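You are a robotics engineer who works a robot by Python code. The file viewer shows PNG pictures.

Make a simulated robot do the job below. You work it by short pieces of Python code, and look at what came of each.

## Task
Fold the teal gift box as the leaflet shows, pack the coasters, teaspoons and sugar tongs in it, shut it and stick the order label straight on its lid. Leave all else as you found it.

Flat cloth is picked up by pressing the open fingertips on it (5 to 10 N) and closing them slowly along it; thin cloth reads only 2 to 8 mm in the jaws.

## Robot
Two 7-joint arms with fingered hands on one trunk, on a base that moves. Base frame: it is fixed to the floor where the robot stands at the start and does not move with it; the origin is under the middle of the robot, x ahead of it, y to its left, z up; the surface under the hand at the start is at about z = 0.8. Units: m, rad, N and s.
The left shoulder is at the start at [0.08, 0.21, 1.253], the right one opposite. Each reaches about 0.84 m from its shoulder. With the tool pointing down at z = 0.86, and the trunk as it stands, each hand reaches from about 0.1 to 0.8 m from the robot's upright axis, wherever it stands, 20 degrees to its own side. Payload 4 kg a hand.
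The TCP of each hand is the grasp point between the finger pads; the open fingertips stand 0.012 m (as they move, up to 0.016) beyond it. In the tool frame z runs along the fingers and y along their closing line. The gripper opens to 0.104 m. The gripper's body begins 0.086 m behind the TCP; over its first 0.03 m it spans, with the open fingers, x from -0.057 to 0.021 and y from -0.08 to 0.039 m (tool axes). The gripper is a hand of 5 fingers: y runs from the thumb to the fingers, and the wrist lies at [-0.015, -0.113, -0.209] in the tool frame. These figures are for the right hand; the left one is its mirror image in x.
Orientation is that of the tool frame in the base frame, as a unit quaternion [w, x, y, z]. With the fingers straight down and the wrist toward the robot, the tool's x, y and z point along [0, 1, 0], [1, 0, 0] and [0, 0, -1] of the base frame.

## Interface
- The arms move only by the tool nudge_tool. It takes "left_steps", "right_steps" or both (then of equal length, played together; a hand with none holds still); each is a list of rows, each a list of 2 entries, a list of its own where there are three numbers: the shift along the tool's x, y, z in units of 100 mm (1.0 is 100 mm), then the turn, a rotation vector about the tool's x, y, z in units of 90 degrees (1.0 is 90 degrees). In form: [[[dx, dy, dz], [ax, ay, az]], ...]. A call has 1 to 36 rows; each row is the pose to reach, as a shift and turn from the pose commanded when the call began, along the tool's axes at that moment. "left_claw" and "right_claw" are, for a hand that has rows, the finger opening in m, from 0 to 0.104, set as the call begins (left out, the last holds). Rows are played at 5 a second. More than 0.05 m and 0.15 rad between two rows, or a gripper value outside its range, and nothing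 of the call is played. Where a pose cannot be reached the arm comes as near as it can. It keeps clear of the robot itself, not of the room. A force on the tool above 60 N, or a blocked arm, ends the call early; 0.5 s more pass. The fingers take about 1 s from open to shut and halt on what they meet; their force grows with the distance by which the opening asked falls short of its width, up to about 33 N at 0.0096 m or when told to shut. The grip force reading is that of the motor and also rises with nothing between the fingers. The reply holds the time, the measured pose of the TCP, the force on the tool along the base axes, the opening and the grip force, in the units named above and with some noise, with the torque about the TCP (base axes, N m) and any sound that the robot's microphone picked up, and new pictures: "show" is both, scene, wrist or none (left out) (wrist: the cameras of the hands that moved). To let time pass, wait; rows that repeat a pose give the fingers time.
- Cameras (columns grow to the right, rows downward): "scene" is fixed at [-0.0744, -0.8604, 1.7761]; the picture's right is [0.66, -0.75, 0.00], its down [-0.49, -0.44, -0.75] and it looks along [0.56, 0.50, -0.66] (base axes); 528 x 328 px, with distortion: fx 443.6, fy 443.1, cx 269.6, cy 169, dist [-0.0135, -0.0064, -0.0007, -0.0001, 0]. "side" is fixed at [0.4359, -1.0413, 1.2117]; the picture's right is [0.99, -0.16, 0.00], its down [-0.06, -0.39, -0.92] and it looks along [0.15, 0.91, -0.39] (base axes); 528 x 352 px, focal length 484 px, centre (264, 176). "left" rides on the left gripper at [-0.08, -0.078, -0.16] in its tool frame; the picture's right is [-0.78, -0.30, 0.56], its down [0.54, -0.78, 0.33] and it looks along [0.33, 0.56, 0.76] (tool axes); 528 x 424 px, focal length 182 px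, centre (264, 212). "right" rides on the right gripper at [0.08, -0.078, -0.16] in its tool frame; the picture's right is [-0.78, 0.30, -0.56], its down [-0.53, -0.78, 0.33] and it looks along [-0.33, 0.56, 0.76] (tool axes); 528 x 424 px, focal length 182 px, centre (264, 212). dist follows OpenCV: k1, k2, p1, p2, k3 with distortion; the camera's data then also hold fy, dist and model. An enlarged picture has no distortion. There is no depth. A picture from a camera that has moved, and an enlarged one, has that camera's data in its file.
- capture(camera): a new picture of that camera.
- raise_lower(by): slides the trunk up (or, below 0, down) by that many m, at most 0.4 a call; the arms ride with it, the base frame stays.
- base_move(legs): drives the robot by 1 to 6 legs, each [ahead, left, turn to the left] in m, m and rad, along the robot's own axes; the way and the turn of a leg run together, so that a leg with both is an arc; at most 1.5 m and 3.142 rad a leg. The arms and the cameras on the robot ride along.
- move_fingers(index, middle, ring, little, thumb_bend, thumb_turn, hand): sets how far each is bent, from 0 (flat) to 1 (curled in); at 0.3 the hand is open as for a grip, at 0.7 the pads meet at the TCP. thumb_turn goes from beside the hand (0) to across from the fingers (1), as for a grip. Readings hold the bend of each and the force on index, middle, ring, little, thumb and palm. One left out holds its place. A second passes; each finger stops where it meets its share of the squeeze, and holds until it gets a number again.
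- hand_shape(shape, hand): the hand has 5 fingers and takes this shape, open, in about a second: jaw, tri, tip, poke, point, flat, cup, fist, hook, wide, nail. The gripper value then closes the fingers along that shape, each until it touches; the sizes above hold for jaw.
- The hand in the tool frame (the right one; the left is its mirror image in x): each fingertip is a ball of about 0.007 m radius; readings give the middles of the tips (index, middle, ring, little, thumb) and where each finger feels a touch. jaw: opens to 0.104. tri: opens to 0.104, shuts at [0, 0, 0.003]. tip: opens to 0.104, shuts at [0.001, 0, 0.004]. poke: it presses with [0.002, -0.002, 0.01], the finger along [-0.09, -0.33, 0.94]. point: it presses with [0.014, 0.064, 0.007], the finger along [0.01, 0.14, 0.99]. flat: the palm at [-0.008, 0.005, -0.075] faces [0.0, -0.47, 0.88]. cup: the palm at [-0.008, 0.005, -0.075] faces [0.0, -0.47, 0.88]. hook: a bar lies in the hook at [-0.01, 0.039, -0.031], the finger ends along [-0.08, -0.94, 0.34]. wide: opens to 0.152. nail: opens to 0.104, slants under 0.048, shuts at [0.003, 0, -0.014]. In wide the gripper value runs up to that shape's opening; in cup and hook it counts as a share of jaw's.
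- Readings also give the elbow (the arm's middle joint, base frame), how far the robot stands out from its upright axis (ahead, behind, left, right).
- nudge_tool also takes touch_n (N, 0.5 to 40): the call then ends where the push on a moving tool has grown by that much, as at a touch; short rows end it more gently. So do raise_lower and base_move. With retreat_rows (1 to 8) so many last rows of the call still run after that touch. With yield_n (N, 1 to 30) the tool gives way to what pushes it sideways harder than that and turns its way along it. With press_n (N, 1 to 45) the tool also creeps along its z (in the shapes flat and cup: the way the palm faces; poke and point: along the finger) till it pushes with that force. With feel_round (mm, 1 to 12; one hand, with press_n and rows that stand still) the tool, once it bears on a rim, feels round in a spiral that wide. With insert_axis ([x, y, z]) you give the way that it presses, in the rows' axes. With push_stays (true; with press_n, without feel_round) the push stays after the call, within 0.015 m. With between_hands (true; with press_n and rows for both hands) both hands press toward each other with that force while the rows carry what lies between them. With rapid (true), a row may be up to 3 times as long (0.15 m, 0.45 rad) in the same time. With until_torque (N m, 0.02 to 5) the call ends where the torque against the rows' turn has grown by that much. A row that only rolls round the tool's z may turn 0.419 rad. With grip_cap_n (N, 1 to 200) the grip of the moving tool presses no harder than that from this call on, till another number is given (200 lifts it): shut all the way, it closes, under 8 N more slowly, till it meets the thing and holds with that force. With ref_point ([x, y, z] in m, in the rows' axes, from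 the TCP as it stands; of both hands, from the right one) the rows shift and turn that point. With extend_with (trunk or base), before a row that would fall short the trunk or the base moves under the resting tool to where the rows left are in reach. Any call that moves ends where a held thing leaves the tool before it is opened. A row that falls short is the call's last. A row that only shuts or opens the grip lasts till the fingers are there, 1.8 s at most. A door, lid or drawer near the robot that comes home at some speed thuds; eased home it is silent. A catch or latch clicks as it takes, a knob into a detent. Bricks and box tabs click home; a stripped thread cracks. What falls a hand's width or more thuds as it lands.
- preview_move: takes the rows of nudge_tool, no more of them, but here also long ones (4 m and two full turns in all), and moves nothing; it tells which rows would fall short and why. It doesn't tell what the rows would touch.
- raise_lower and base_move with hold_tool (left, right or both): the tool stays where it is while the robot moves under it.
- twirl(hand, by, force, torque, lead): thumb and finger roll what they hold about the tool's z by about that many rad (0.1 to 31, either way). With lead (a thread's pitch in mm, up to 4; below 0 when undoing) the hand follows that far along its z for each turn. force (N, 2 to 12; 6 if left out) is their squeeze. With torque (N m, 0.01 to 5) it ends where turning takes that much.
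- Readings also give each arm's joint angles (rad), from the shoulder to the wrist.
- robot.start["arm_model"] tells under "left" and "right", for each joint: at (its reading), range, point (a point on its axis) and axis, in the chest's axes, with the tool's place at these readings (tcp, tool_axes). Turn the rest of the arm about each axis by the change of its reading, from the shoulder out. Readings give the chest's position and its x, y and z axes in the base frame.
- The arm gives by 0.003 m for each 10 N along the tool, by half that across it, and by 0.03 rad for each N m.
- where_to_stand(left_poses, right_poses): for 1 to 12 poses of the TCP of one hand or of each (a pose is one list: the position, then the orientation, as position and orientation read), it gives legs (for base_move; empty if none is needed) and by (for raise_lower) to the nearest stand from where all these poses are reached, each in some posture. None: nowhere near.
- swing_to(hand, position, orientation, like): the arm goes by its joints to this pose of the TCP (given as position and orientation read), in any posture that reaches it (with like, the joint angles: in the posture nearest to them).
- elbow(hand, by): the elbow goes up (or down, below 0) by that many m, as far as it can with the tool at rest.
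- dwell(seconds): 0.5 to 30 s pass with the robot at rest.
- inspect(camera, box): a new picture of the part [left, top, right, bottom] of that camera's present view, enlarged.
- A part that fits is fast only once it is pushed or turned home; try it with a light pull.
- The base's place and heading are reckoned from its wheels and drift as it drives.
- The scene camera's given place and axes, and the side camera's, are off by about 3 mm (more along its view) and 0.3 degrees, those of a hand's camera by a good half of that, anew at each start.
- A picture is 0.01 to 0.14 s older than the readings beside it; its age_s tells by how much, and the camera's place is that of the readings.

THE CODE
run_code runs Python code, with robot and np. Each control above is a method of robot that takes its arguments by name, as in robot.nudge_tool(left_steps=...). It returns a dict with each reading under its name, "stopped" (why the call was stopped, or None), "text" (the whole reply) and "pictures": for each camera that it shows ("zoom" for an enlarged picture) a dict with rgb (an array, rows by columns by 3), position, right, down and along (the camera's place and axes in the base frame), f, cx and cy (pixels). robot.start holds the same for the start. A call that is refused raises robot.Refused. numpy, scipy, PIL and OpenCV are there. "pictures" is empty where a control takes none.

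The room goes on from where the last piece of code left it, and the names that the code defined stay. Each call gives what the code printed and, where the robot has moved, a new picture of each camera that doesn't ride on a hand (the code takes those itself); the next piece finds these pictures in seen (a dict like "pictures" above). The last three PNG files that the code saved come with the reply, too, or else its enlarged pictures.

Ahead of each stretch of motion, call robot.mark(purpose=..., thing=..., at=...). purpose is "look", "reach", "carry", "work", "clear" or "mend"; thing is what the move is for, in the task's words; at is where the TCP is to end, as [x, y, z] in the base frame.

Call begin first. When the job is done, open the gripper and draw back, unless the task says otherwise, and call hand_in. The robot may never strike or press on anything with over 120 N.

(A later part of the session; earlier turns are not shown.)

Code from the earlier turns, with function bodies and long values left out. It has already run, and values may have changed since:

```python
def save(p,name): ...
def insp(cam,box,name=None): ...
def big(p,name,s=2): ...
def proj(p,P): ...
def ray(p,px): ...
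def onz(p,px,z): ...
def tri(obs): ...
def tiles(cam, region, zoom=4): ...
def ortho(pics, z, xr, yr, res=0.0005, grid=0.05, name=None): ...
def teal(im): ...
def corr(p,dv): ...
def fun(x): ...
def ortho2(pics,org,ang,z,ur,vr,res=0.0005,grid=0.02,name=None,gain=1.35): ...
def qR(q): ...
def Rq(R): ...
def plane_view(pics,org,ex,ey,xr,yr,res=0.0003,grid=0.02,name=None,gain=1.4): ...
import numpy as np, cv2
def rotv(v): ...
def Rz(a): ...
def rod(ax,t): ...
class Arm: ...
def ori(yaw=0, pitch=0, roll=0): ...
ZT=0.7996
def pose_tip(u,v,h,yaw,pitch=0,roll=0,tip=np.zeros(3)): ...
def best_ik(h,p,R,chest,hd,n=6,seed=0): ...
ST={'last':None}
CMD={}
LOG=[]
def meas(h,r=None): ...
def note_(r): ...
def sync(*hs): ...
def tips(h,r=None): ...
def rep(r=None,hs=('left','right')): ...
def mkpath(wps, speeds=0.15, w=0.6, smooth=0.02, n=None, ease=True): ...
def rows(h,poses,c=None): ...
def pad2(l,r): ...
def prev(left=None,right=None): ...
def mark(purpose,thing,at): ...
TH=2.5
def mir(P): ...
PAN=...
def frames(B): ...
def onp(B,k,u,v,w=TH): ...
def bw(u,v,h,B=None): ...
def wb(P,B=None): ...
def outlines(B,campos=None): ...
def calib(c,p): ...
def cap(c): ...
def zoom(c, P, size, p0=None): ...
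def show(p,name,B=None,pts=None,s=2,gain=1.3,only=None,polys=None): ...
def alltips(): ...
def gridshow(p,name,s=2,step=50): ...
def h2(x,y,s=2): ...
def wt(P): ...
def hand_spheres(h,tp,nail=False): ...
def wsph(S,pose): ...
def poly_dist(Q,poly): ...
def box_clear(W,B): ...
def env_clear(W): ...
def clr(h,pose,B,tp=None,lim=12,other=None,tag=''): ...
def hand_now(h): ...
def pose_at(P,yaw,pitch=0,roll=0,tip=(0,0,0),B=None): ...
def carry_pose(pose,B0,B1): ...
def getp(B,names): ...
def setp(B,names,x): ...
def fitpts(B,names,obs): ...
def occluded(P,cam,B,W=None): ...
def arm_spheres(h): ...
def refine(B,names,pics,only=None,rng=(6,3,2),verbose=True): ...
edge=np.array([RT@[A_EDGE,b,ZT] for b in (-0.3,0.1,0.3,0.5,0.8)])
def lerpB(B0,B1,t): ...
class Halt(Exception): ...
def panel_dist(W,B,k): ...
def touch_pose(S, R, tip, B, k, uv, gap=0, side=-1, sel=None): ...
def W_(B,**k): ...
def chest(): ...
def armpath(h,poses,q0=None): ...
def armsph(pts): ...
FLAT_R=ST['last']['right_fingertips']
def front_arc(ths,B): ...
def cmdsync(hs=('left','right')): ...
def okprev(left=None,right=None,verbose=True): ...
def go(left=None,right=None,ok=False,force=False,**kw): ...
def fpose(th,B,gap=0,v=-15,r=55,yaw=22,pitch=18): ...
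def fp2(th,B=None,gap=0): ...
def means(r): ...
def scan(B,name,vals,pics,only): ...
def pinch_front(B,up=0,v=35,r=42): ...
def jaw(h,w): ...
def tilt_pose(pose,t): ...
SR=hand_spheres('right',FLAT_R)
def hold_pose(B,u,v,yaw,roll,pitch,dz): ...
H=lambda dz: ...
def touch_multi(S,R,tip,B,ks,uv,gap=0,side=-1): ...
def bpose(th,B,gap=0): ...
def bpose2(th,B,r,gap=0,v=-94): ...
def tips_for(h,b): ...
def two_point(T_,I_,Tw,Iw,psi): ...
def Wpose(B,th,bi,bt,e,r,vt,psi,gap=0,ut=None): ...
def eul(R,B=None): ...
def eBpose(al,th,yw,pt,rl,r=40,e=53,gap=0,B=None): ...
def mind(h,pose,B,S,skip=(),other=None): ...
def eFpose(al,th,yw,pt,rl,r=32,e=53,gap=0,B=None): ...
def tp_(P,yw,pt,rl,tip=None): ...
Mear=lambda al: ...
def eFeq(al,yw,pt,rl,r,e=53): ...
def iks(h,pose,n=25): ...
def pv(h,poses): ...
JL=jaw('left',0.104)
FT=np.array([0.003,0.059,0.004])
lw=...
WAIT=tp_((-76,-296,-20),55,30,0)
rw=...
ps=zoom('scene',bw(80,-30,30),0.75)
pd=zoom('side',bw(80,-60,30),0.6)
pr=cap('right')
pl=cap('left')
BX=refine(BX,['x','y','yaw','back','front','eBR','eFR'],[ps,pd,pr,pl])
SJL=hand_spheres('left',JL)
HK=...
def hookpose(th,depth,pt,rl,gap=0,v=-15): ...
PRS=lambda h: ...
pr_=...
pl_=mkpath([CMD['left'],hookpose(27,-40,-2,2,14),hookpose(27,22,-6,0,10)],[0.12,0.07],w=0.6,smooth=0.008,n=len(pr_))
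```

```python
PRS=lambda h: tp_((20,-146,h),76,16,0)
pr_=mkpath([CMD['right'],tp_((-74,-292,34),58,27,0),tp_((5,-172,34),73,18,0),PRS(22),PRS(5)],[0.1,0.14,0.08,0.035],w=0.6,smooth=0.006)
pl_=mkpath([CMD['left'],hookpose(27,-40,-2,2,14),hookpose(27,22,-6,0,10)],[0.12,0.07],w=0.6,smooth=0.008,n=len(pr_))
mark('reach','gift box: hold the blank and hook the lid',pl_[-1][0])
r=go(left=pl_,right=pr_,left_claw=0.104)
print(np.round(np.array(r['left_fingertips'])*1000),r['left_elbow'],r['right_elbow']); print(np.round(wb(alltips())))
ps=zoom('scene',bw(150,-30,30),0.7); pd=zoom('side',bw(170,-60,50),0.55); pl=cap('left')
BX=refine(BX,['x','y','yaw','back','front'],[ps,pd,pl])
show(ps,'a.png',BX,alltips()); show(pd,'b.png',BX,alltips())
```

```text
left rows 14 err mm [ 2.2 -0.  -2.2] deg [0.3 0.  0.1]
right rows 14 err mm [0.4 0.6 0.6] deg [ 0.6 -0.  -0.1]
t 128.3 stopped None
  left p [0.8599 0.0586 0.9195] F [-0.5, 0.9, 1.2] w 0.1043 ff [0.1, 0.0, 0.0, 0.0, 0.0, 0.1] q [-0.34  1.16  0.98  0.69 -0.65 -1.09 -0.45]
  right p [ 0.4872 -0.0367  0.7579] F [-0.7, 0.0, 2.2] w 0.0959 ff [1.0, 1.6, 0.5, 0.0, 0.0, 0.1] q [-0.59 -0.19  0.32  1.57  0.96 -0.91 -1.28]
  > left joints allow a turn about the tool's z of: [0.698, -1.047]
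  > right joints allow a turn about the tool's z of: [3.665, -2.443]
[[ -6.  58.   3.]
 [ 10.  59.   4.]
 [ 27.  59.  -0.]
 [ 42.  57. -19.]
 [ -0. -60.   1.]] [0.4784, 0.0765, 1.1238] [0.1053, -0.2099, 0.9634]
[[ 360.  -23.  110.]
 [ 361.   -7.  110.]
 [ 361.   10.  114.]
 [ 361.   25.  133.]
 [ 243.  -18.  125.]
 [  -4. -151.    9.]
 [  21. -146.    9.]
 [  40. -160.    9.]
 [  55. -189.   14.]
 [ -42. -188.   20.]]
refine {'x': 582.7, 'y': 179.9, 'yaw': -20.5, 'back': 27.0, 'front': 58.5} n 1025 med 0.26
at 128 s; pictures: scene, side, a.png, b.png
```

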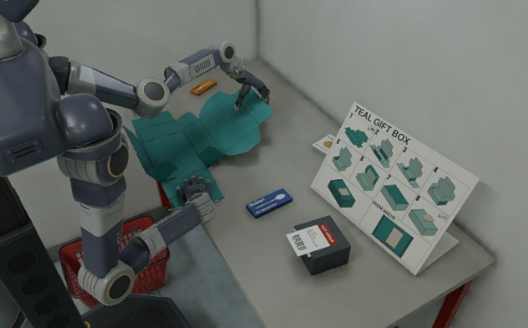

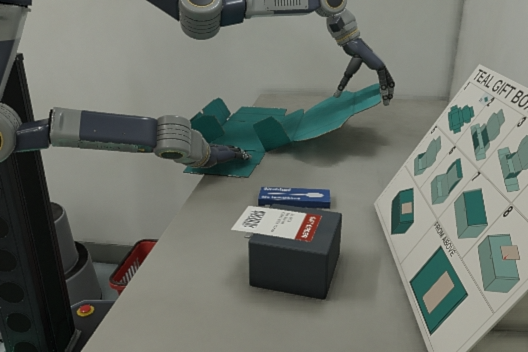

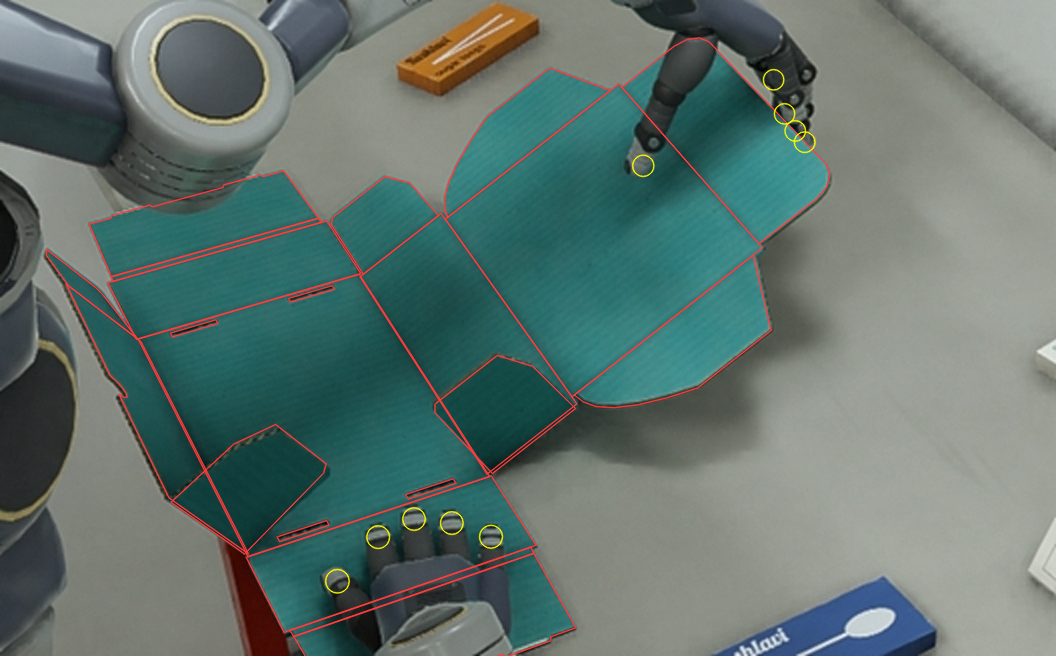

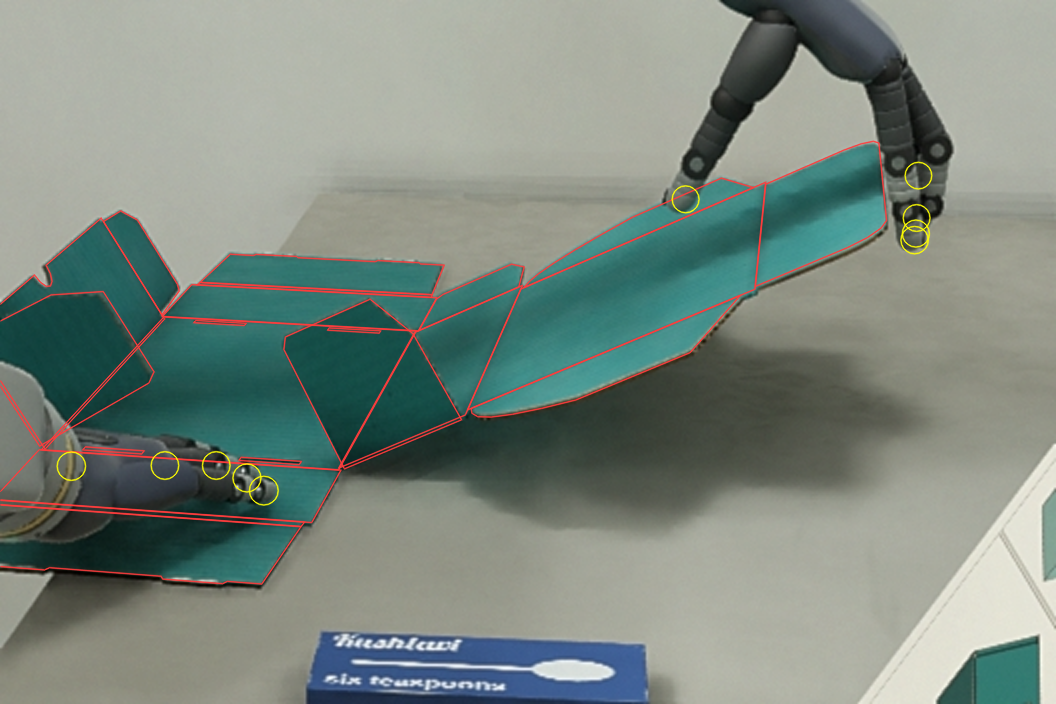

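```python
def pinchpose(th,r_,v,pt,rl):
    return (onp(W_(BX,back=th),'tuck',79.3+r_,v,TH/2),ori(BX['yaw'],pt,rl))
for rl in (0,-12,-25):
    HK=[hookpose(31,22,-6,0),hookpose(40,23,-6,rl*0.2),hookpose(50,25,-5,rl*0.45),hookpose(60,28,-4,rl*0.7),hookpose(70,34,-3,rl*0.9),pinchpose(87,258,-15,0,rl)]
    path=mkpath([CMD['left']]+HK,0.1,smooth=0.008)
    for q0 in (None,[-0.05,1.0,0.1,0.69,0.05,-1.0,-0.25]):
        o=armpath('left',path,q0); q,e,pts=o[-1]; print(rl,np.round(q,2),round(e,4),'elbow',np.round(wb(pts[3])),'wrist',np.round(wb(pts[5])))
print(wb(np.array(ST['last']['left_elbow'])))
for i in (-12,-8,-6,-4,-3,-2,-1):
    l=LOG[i]; print(l['time'],l['left_joint angles'],l['right_joint angles'])
```

```text
0 [-0.73  1.02  1.04  1.9  -0.56 -1.79 -0.82] 0.0 elbow [-122. -219.  289.] wrist [-21.  -0. 468.]
0 [-0.06  0.67  0.14  1.9   0.07 -1.94 -0.21] 0.0 elbow [-157.  -55.  206.] wrist [-21.  -0. 468.]
-12 [-0.63  1.1   1.14  1.85 -0.47 -1.89 -0.83] 0.0 elbow [ -99. -205.  309.] wrist [-21.  43. 460.]
-12 [-0.03  0.69  0.27  1.85  0.25 -1.96 -0.17] 0.0 elbow [-154.  -53.  209.] wrist [-21.  43. 460.]
-25 [-0.53  1.16  1.26  1.78 -0.39 -1.99 -0.82] 0.0023 elbow [ -78. -185.  329.] wrist [-21.  87. 442.]
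-25 [-0.01  0.69  0.41  1.78  0.43 -1.98 -0.13] 0.0 elbow [-152.  -51.  210.] wrist [-21.  87. 442.]
[ -61.54922306 -133.31304987  324.2       ]
90.7 [-0.148, -0.637, 0.665, 1.768, 1.726, -0.901, -1.787] [-0.288, 0.749, 0.44, 0.466, 0.75, -1.18, -1.789]
101.8 [-1.604, -0.681, 1.662, 1.265, 1.541, -1.26, -2.274] [-0.384, 0.738, 0.365, 0.637, 0.689, -1.353, -1.606]
106.1 [-1.604, -0.679, 1.663, 1.262, 1.548, -1.264, -2.276] [-0.332, 0.785, 0.436, 0.464, 0.702, -1.192, -1.742]
115.4 [-1.602, -0.677, 1.665, 1.262, 1.546, -1.26, -2.276] [-0.429, -0.618, -0.019, 1.885, 0.969, -0.84, -0.822]
119.3 [-1.6, -0.677, 1.663, 1.264, 1.545, -1.26, -2.274] [-0.597, 0.11, 0.038, 1.644, 0.592, -1.485, -0.663]
125.0 [-0.855, 0.747, 1.15, 1.81, -0.443, -1.442, -0.761] [-0.103, -0.717, 0.166, 1.457, 1.923, -0.838, -2.327]
128.3 [-0.34, 1.164, 0.983, 0.686, -0.648, -1.091, -0.449] [-0.59, -0.187, 0.318, 1.566, 0.962, -0.911, -1.279]
at 128 s; pictures: none, as the robot has not moved
```

```python
HK=[hookpose(30,22,-6,0),hookpose(40,23,-6,0),hookpose(50,25,-4,0),hookpose(60,28,-1,0),hookpose(72,35,3,0)]
pl_=[CMD['left']]*2+mkpath([CMD['left']]+HK,[0.05,0.09,0.1,0.1,0.09],w=0.6,smooth=0.008)
pr_=[PRS(2.5),PRS(0)]
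mark('work','lid and back wall of the gift box',pl_[-1][0])
r=go(left=pl_,right=pr_); print(r['left_touch'],np.round(wb(np.array(r['left_elbow']))))
ps=zoom('scene',bw(80,-30,100),0.7); pd=zoom('side',bw(80,-60,120),0.6); pr=cap('right')
BX=scan(BX,'back',np.arange(55,85,1.),[ps,pd,pr],['lid','dustR','tuck','dustL','eBR'])
BX=refine(BX,['x','y','yaw','back','lid','front'],[ps,pd,pr])
show(ps,'a.png',BX,alltips()); show(pd,'b.png',BX,alltips())
```

```text
left rows 17 err mm [ 0.3 -1.1 -0.5] deg [0.1 0.  0. ]
right rows 17 err mm [1.5 2.1 4.5] deg [ 1.3 -0.9 -0. ]
t 132.9 stopped None
  left p [0.6917 0.119  1.0461] F [-0.8, -0.1, 0.4] w 0.1035 ff [0.7, 0.0, 0.1, 0.0, 0.0, 0.0] q [-0.74  1.01  1.08  1.83 -0.5  -1.66 -0.79]
  right p [ 0.4883 -0.0353  0.7568] F [-0.8, 0.6, 8.0] w 0.0959 ff [1.2, 6.2, 0.5, 0.1, 0.0, 0.0] q [-0.59 -0.19  0.32  1.55  1.   -0.9  -1.31]
  > left joints allow a turn about the tool's z of: [2.443, -3.316]
  > right joints allow a turn about the tool's z of: [2.618, -2.443]
[[-0.0078, 0.0324, -0.0381], None, None, None, None] [-126. -221.  288.]
scan back 76.0 15.6 median 6.9
refine {'x': 580.7, 'y': 180.5, 'yaw': -20.1, 'back': 74.1, 'lid': 1.3, 'front': 58.9} n 1373 med 0.32
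at 133 s; pictures: scene, side, a.png, b.png
```

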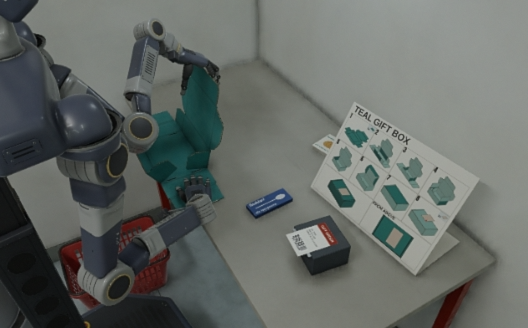

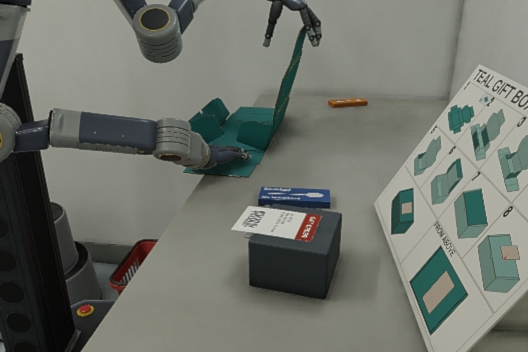

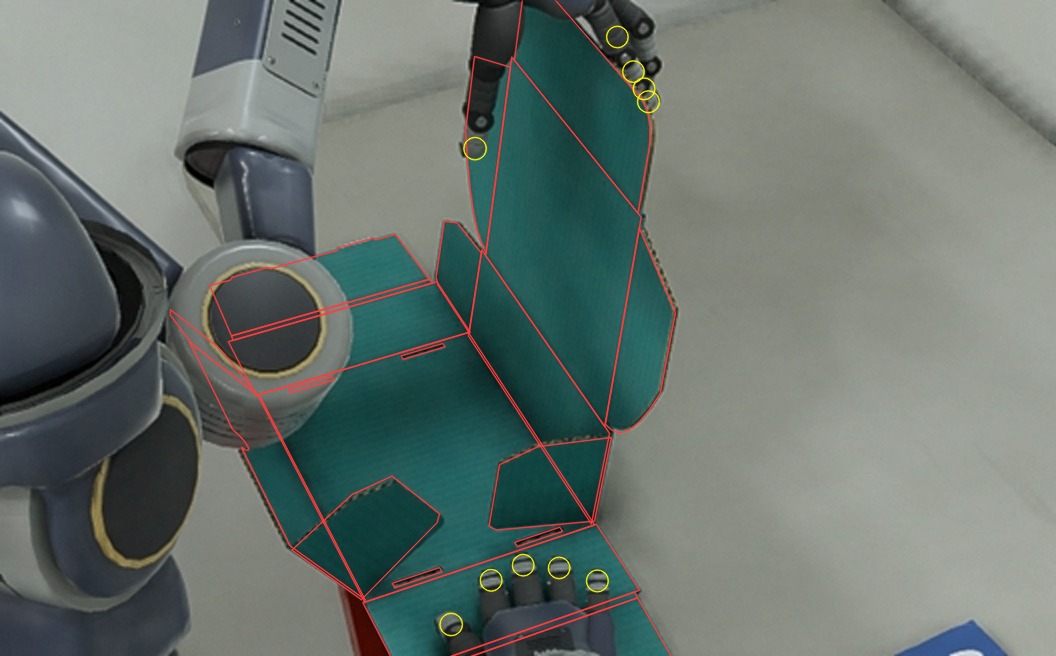

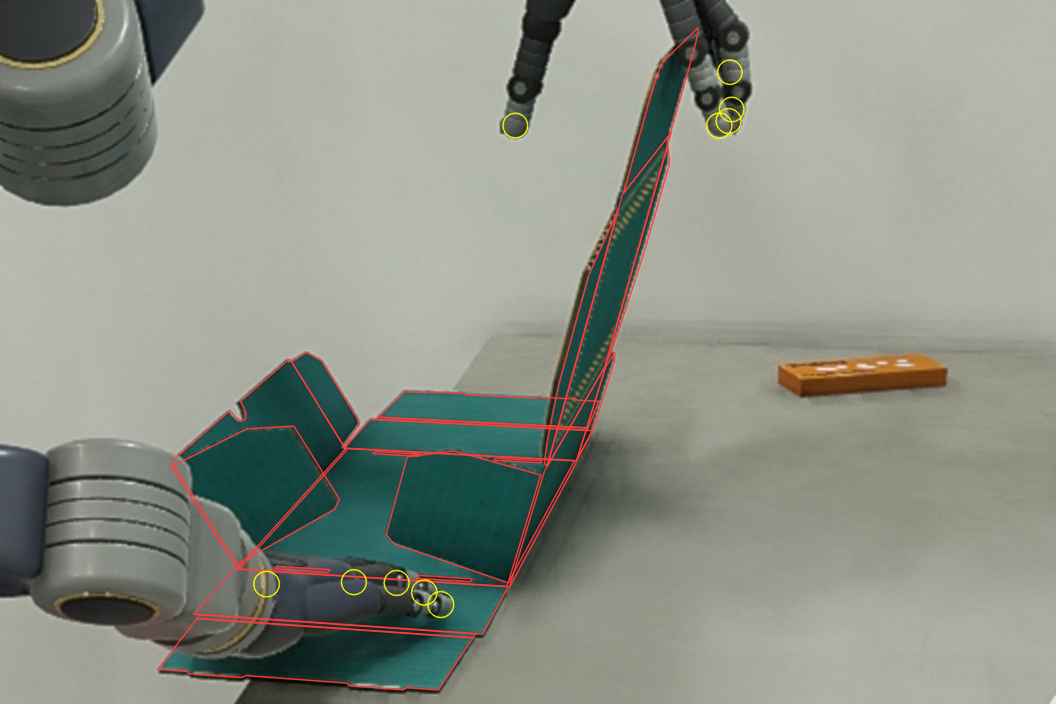

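```python
BX['lid']=0
PL=pinchpose(88,258,-15,3,0)
pl_=mkpath([CMD['left'],PL],0.04,smooth=0.004,n=6)+[PL]*2
mark('work','lid of the gift box: pinch it and hold it upright',PL[0])
r=go(left=pl_,left_claw=0.0)
print(r['left_grip_force'],r['left_touch'])
ps=zoom('scene',bw(80,-30,100),0.7); pd=zoom('side',bw(80,-60,140),0.55); pr=cap('right')
BX=refine(W_(BX,back=86,lid=2),['x','y','yaw','back','lid','tuck','front'],[ps,pd,pr])
show(ps,'a.png',BX,alltips()); show(pd,'b.png',BX,alltips())
```

```text
left rows 8 err mm [-0.1  0.3 -0.5] deg [0.  0.  0.2]
t 135.0 stopped None
  left p [0.6584 0.1364 1.0582] F [0.2, 0.3, 0.8] w 0.0668 ff [0.0, 0.0, 0.0, 0.6, 0.0, 0.0] q [-0.76  1.    1.07  1.97 -0.51 -1.77 -0.83]
  > left joints allow a turn about the tool's z of: [2.269, -3.491]
0.0 [None, None, None, [0.0439, 0.0275, -0.0339], None]
refine {'x': 580.8, 'y': 180.2, 'yaw': -19.9, 'back': 82.8, 'lid': 5.0, 'tuck': 11.8, 'front': 57.9} n 1070 med 0.35
at 137 s; pictures: scene, side, a.png, b.png
```

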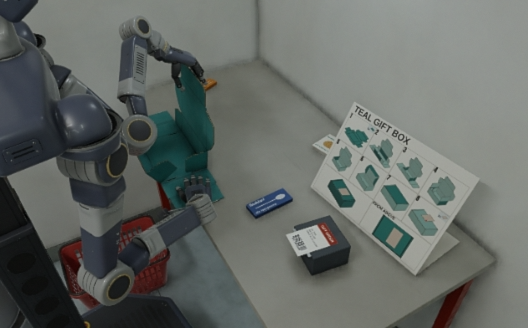

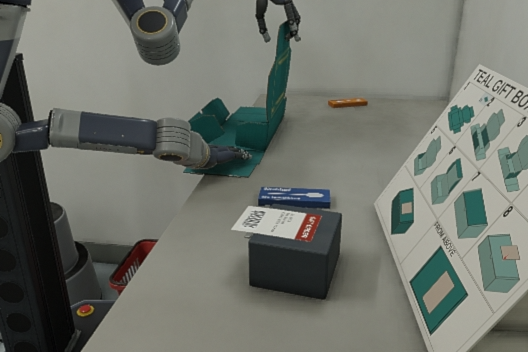

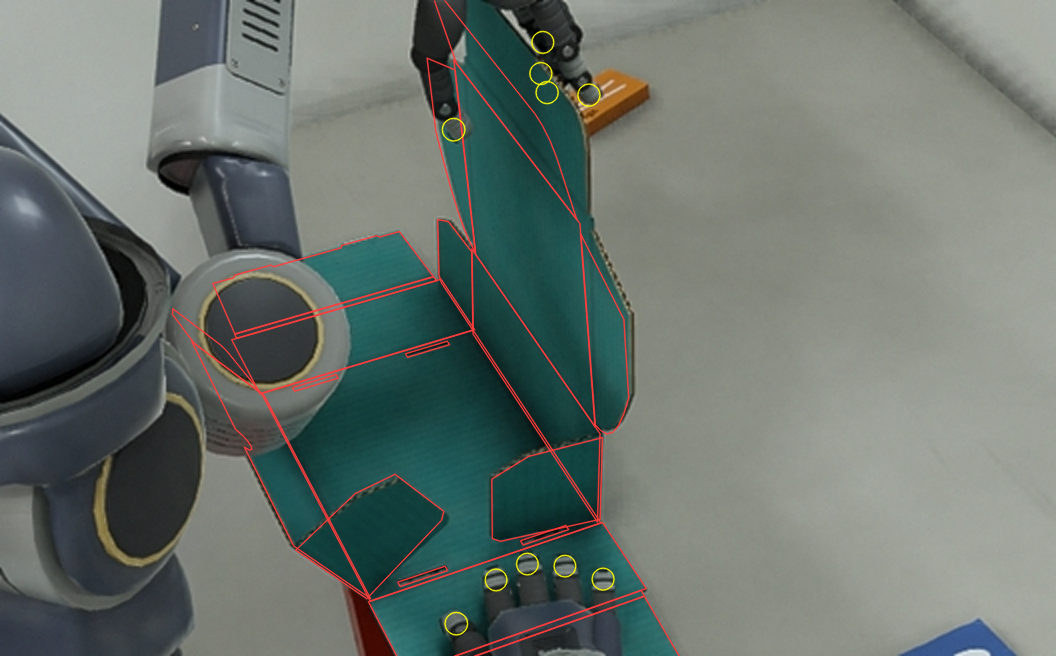

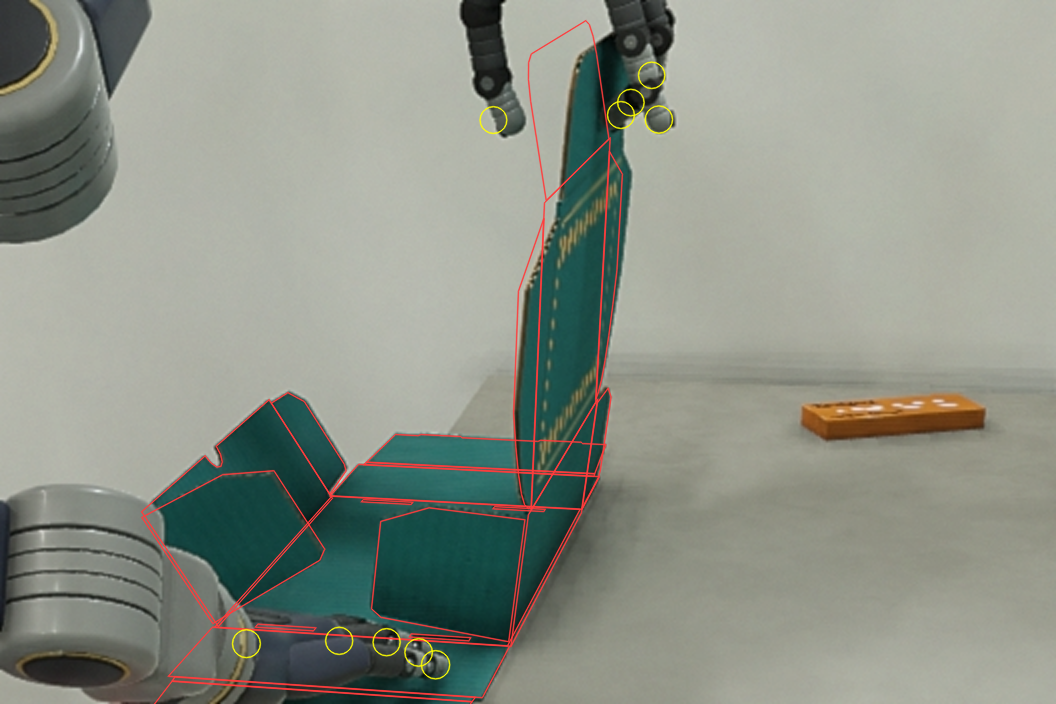

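```python
r=note_(robot.dwell(seconds=1.0)); rep(r,['left']); print(r['left_bend'],r['left_grip_force'],np.round(np.array(r['left_fingertips'])*1000),r['left_touch'])
pd=zoom('side',bw(80,-20,230),0.3); show(pd,'b.png',None,alltips())
```

```text
t 139.8 stopped None
  left p [0.6587 0.1354 1.0608] F [2.4, 2.5, 5.5] w 0.0057 ff [4.5, 18.5, 1.5, 1.1, 25.3, 0.1] q [-0.76  1.    1.07  1.97 -0.5  -1.77 -0.84]
[0.55, 0.57, 0.57, 0.46, 0.7, 1.0] 33.0 [[ -5.  26.   3.]
 [ 13.  22.   6.]
 [ 28.  24.   0.]
 [ 43.  40. -11.]
 [ -3.  15.  -2.]] [[-0.006, 0.0216, 0.003], [0.0124, 0.02, 0.0058], [0.0271, 0.0182, -0.0019], [0.0441, 0.026, -0.0312], [-0.0018, 0.0179, -0.0013]]
at 140 s; pictures: scene, side, b.png
```

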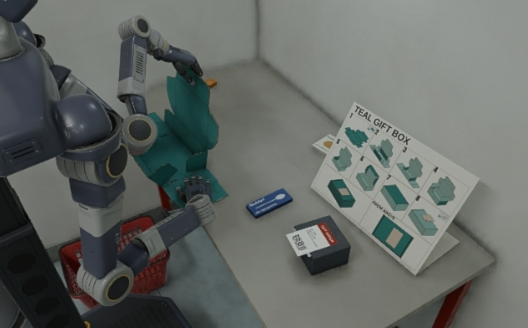

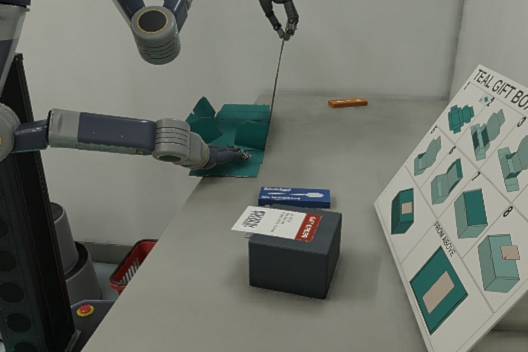

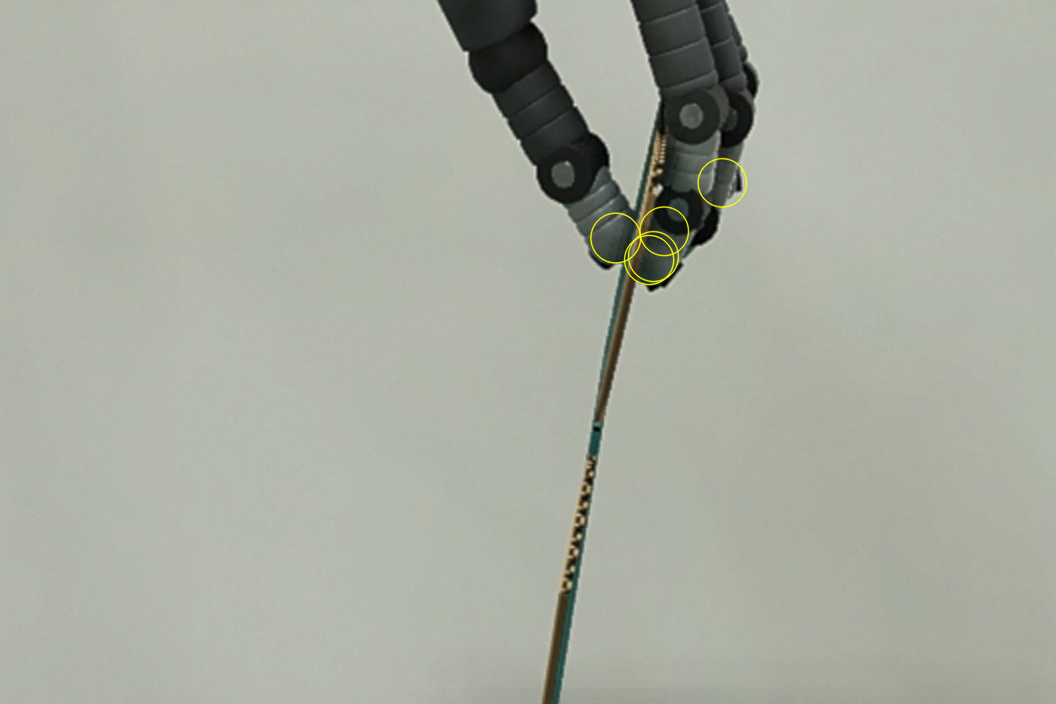

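```python
ps=zoom('scene',bw(30,-50,60),0.7); pd=zoom('side',bw(30,-60,110),0.6); pr=cap('right'); pl=cap('left')
best=[]
for dy in (-6,-9,-12):
    c=bw(20,-146,0); Bt=W_(BX,back=81,lid=0,tuck=-3,yaw=BX['yaw']+dy); Bt['org']=c-Rz(np.radians(Bt['yaw']))@np.array([20,-146,0])/1000
    Bt=refine(Bt,['x','y','yaw','back','lid','tuck','front'],[ps,pd,pr],rng=(10,6,3,2)); best.append(Bt)
Bt=best[1]
show(ps,'a.png',Bt,alltips()); show(pd,'b.png',Bt,alltips()); show(pr,'c.png',Bt,alltips()); rep()
```

```text
refine {'x': 567.1, 'y': 177.0, 'yaw': -15.2, 'back': 80.3, 'lid': 0.8, 'tuck': 716.9, 'front': 58.7} n 882 med 0.44
refine {'x': 568.5, 'y': 177.1, 'yaw': -15.8, 'back': 80.4, 'lid': 0.6, 'tuck': -2.6, 'front': 58.3} n 788 med 0.39
refine {'x': 624.3, 'y': 168.3, 'yaw': -36.3, 'back': 90.5, 'lid': -11.6, 'tuck': 6.7, 'front': 55.1} n 415 med 0.38
t 139.8 stopped None
  left p [0.6587 0.1354 1.0608] F [2.4, 2.5, 5.5] w 0.0057 ff [4.5, 18.5, 1.5, 1.1, 25.3, 0.1] q [-0.76  1.    1.07  1.97 -0.5  -1.77 -0.84]
  right p [ 0.4876 -0.0358  0.7577] F [-1.0, -2.8, 8.7] w 0.0 ff [0.0, 8.8, 0.0, 0.0, 0.0, 0.0] q [-0.59 -0.19  0.32  1.55  1.   -0.89 -1.32]
at 140 s; pictures: a.png, b.png, c.png
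```

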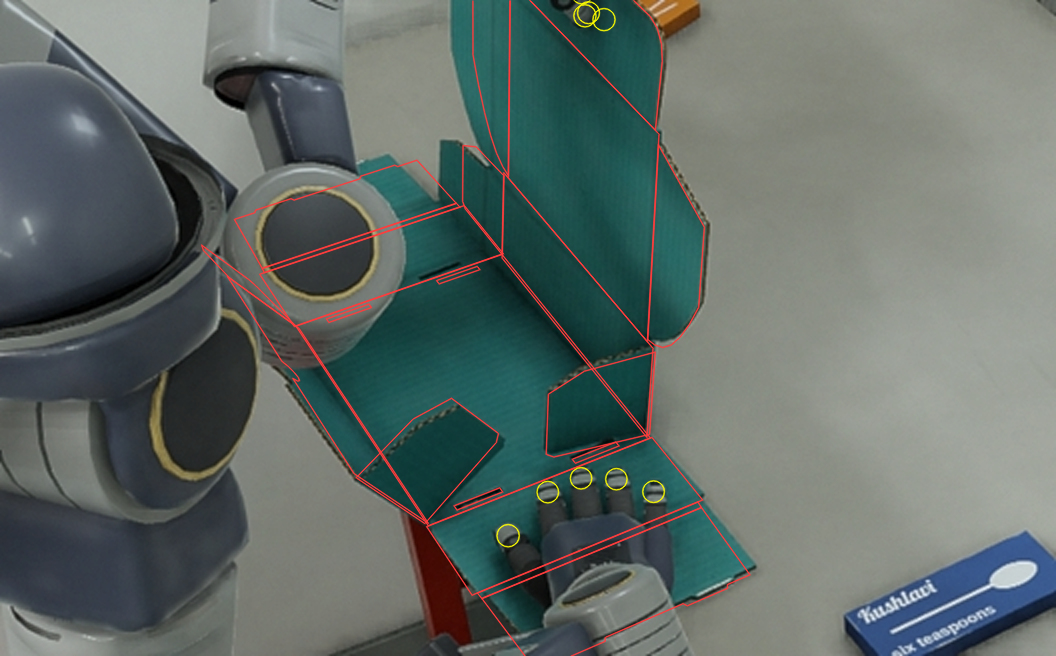

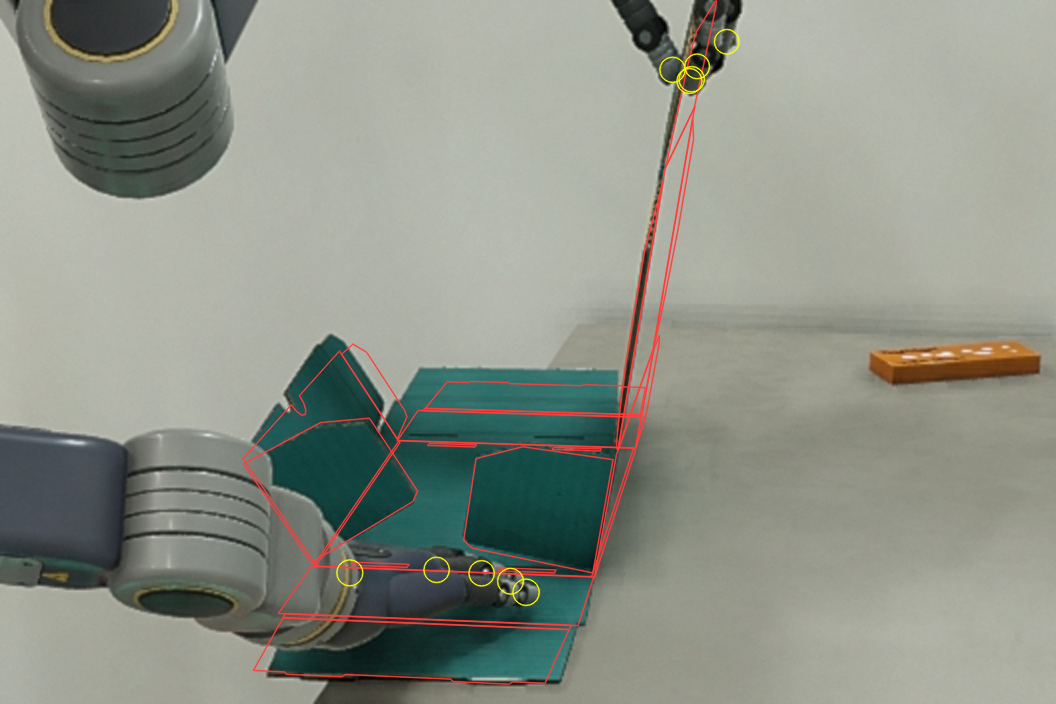

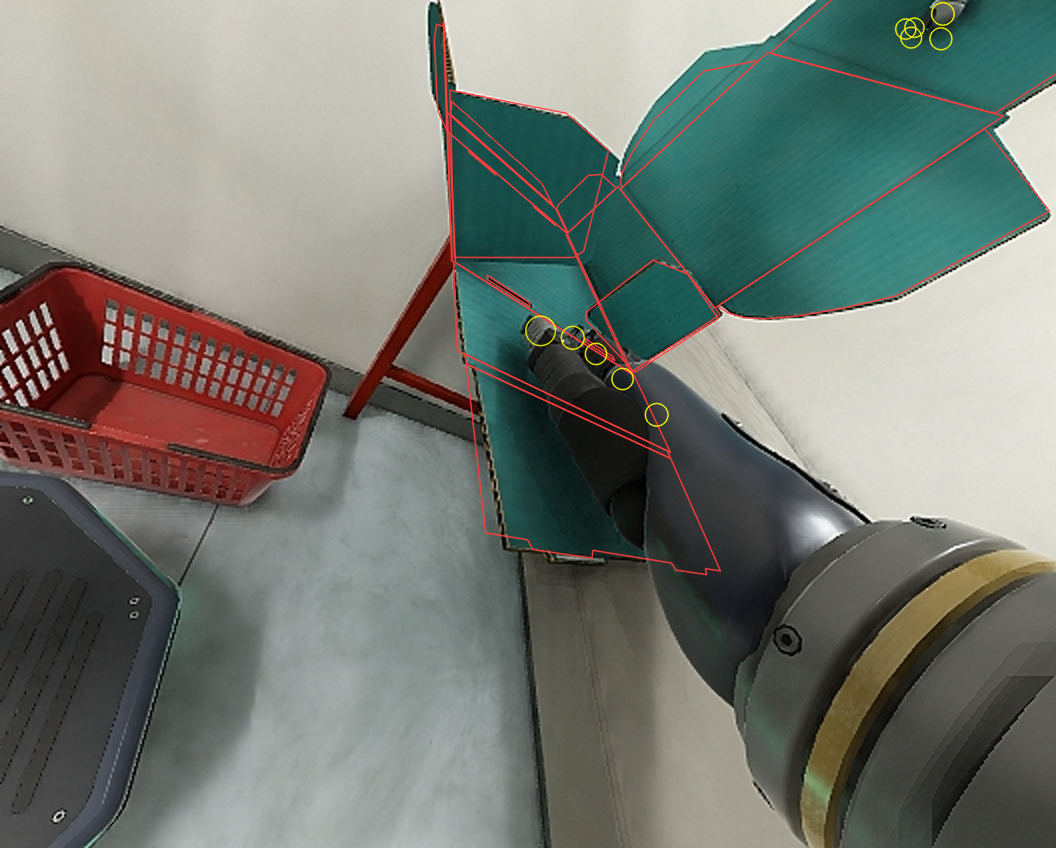

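```python
def frames(B):
    R=Rz(np.radians(B['yaw'])); t=np.array(B['org'],float)
    if B.get('tilt'):
        Rt=rotv([0,-np.radians(B['tilt']),0]); c=np.array([B.get('tu',-40)/1000,0,0]); t=t+R@(c-Rt@c); R=R@Rt
    if B.get('bank'):
        Rt=rotv([np.radians(B['bank']),0,0]); c=np.array([0,-0.123*np.sign(B['bank']),0]); t=t+R@(c-Rt@c); R=R@Rt
    F={'base':(R,t)}
    for k,(par,pt,ax,poly) in PAN.items():
        if par is None: continue
        Rp,tp=F[par]; Rh=rod(np.array([ax[0],ax[1],0.]),np.radians(B.get(k,0))); c=np.array([pt[0],pt[1],TH/2])/1000
        F[k]=(Rp@Rh,tp+Rp@(c-Rh@c))
    return F
obs=[(pd,'innerL',(-73.5,274,TH),h2(418,369)),(pd,'innerL',(73.5,274,TH),h2(617,371)),(pd,'innerR',(-73.5,-274,TH),h2(268,676)),(pd,'innerR',(73.5,-274,TH),h2(560,680)),
     (ps,'innerL',(73.5,274,TH),h2(390,155)),(ps,'innerR',(73.5,-274,TH),h2(757,570)),(ps,'base',(42,116.6,TH),h2(440,270)),(ps,'base',(42,-116.6,TH),h2(592,447)),(ps,'base',(-42,-116.6,TH),h2(479,499)),
     (pd,'base',(-42,116.6,TH),h2(434,435)),(pd,'base',(42,116.6,TH),h2(559,437))]
Bt=fitpts(W_(best[1],bank=0.5,tilt=0.01),['x','y','yaw','bank','sideL','sideR'],obs)
Bt=refine(Bt,['x','y','yaw','bank','tilt','sideL','sideR','back','lid','tuck','front','eFR','eBR'],[ps,pd,pr])
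show(ps,'a.png',Bt,alltips()); show(pd,'b.png',Bt,alltips()); show(pr,'c.png',Bt,alltips())
print(np.round(wb(np.array(edge),Bt)))
```

```text
fit {'x': np.float64(562.8), 'y': np.float64(179.6), 'yaw': np.float64(-12.9), 'bank': np.float64(1.7), 'sideL': np.float64(-0.6), 'sideR': np.float64(1.1)} res [ 0.6 -0.1  0.7  0.4 -0.5 -0.2  0.5  1.2 -0.8 -0.2 -0.2 -1.5 -0.2  0.3
  0.4  1.3 -0.3  0.1 -0.3 -0.1 -0.1 -0.1]
refine {'x': 562.8, 'y': 178.2, 'yaw': -13.1, 'bank': 2.0, 'tilt': -0.0, 'sideL': -1.0, 'sideR': 2.4, 'back': 80.9, 'lid': -0.0, 'tuck': -2.3, 'front': 58.6, 'eFR': 95.4, 'eBR': 93.3} n 1382 med 0.27
[[ -76. -642.    0.]
 [ -39. -244.    0.]
 [ -21.  -45.    0.]
 [  -2.  155.    0.]
 [  25.  453.    0.]]
at 140 s; pictures: a.png, b.png, c.png
```

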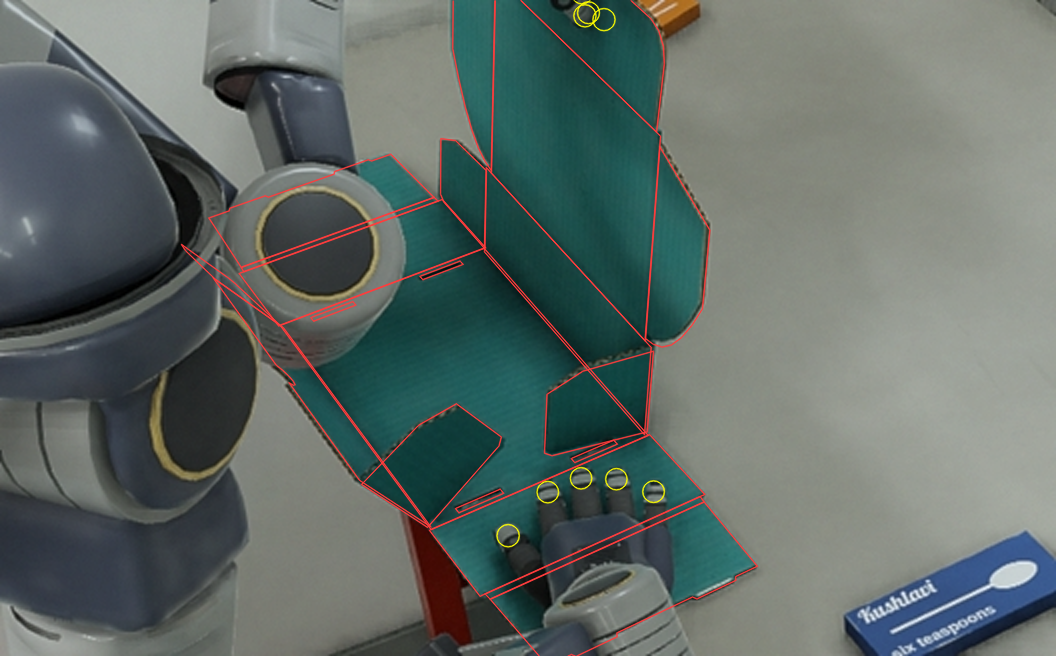

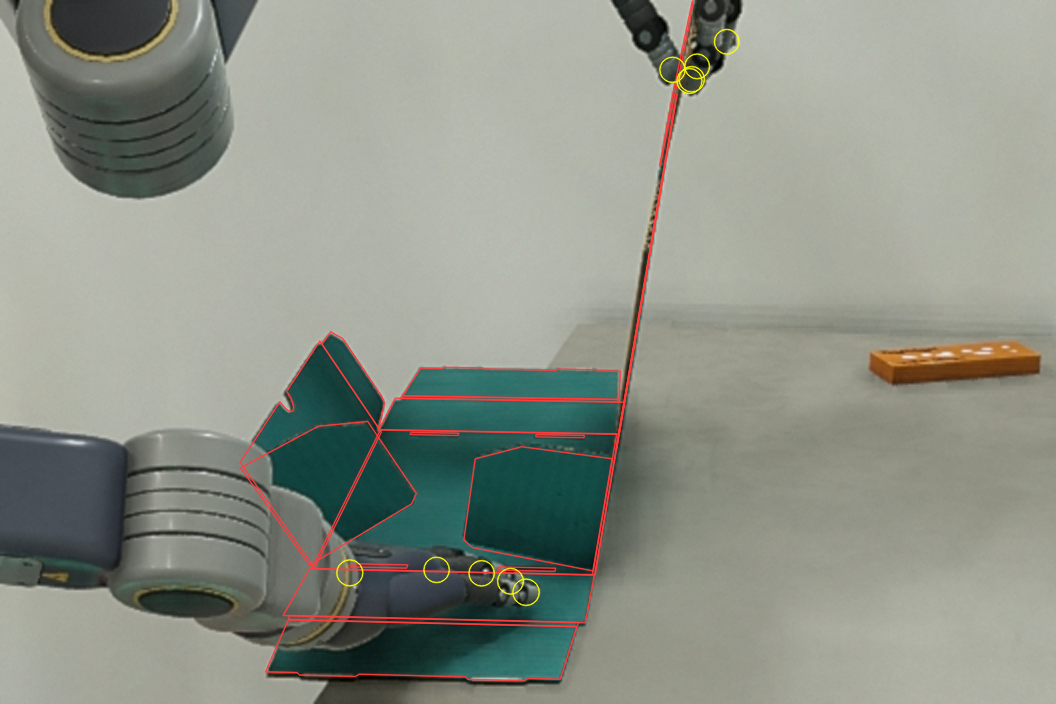

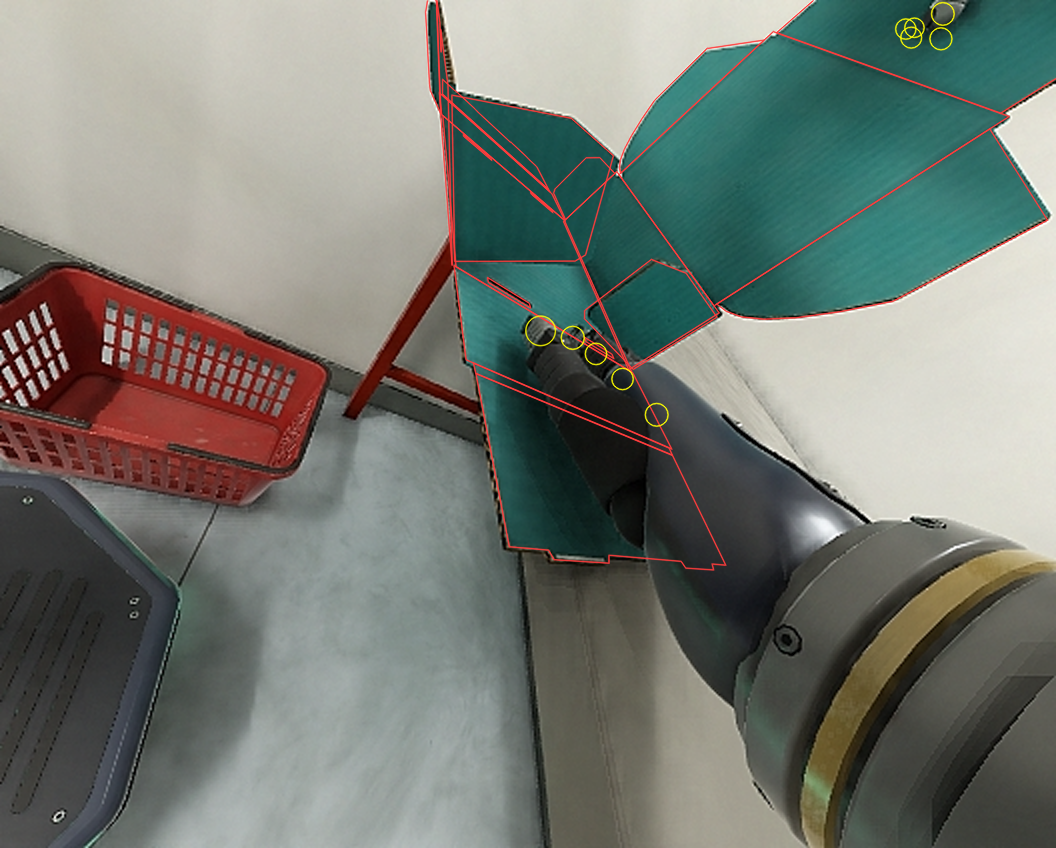

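```python
BX=Bt; pm,Rm=meas('left'); PT=np.array([0.003,0.019,0.002]); Pw=pm+Rm@PT
Rt,tt=frames(BX)['tuck']; mat=(Pw-tt)@Rt*1000; print('material pt',mat)
C=tips('right')[1]; cb=wb(C,BX); B1=W_(BX,yaw=-20.6,bank=0,tilt=0,sideL=0,sideR=0,back=87.5,lid=0,tuck=-1)
B1['org']=np.r_[(C-Rz(np.radians(B1['yaw']))@cb/1000)[:2],ZT]; print(B1['org'],np.round(wb(np.array(edge),B1))[:,:2].tolist())
Bm=W_(B1,back=81,tuck=-2.3); Bh=W_(lerpB(BX,Bm,0.5),bank=0.5,sideR=0,sideL=0)
Bh['org']=np.r_[(C-Rz(np.radians(Bh['yaw']))@cb/1000)[:2],ZT]
def lidpose(B,yaw_off,pt,rl,dz=0):
    R=ori(B['yaw']+yaw_off,pt,rl); return (onp(B,'tuck',*mat)-R@PT+[0,0,dz/1000],R)
print(eul(Rm))
e0=eul(Rm)[0]
wps=[CMD['left'],lidpose(Bh,e0-1.5,3,-1,0.5),lidpose(Bm,e0-2.5,3,-1.5,0.5),lidpose(B1,e0-2.5,0,-1.5,0)]
pl_=mkpath(wps,0.035,w=0.2,smooth=0.003); print(len(pl_),[np.round(w[0],4) for w in wps])
mark('mend','gift box: turn it back square and hold the lid upright',pl_[-1][0])
r=go(left=pl_); rep(r,['right'])
ps=zoom('scene',bw(30,-50,60),0.7); pd=zoom('side',bw(30,-60,110),0.6); pr=cap('right')
Bt=refine(W_(B1,bank=0.2),['x','y','yaw','bank','sideL','sideR','back','lid','tuck','front'],[ps,pd,pr],rng=(10,6,3,2))
show(ps,'a.png',Bt,alltips()); show(pd,'b.png',Bt,alltips())
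print(np.round(wb(np.array(edge),Bt))[:,:2].tolist())
```

```text
material pt [338.39328352 -10.42038157   0.58815125]
[0.58140589 0.175193   0.7996    ] [[-10.0, -650.0], [-25.0, -251.0], [-33.0, -51.0], [-41.0, 149.0], [-53.0, 449.0]]
[-7.2  3.4  0.1]
11 [array([0.6585, 0.1361, 1.0587]), array([0.6671, 0.135 , 1.0587]), array([0.6737, 0.1297, 1.058 ]), array([0.6458, 0.1402, 1.0617])]
left rows 11 err mm [1.8 0.  2.9] deg [-0.4 -1.2 -0.3]
t 142.6 stopped None
  left p [0.6476 0.1402 1.0646] F [2.6, 2.1, 6.3] w 0.0064 ff [5.4, 22.0, 0.4, 0.0, 27.3, 0.0] q [-0.66  1.04  1.06  1.94 -0.45 -1.95 -1.01]
  > left joints allow a turn about the tool's z of: [2.269, -3.665]
t 142.6 stopped None
  right p [ 0.4875 -0.0357  0.7554] F [0.2, -1.4, 6.8] w 0.0961 ff [1.4, 3.9, 1.3, 0.0, 0.0, 0.1] q [-0.59 -0.19  0.32  1.55  0.99 -0.89 -1.31]
  > left joints allow a turn about the tool's z of: [2.269, -3.665]
refine {'x': 561.5, 'y': 180.7, 'yaw': -12.2, 'bank': 2.8, 'sideL': -574.5, 'sideR': 2.9, 'back': 83.1, 'lid': 0.6, 'tuck': 5.2, 'front': 58.4} n 1275 med 0.31
[[-84.0, -643.0], [-41.0, -245.0], [-20.0, -46.0], [2.0, 152.0], [34.0, 451.0]]
at 143 s; pictures: scene, side, a.png, b.png
```

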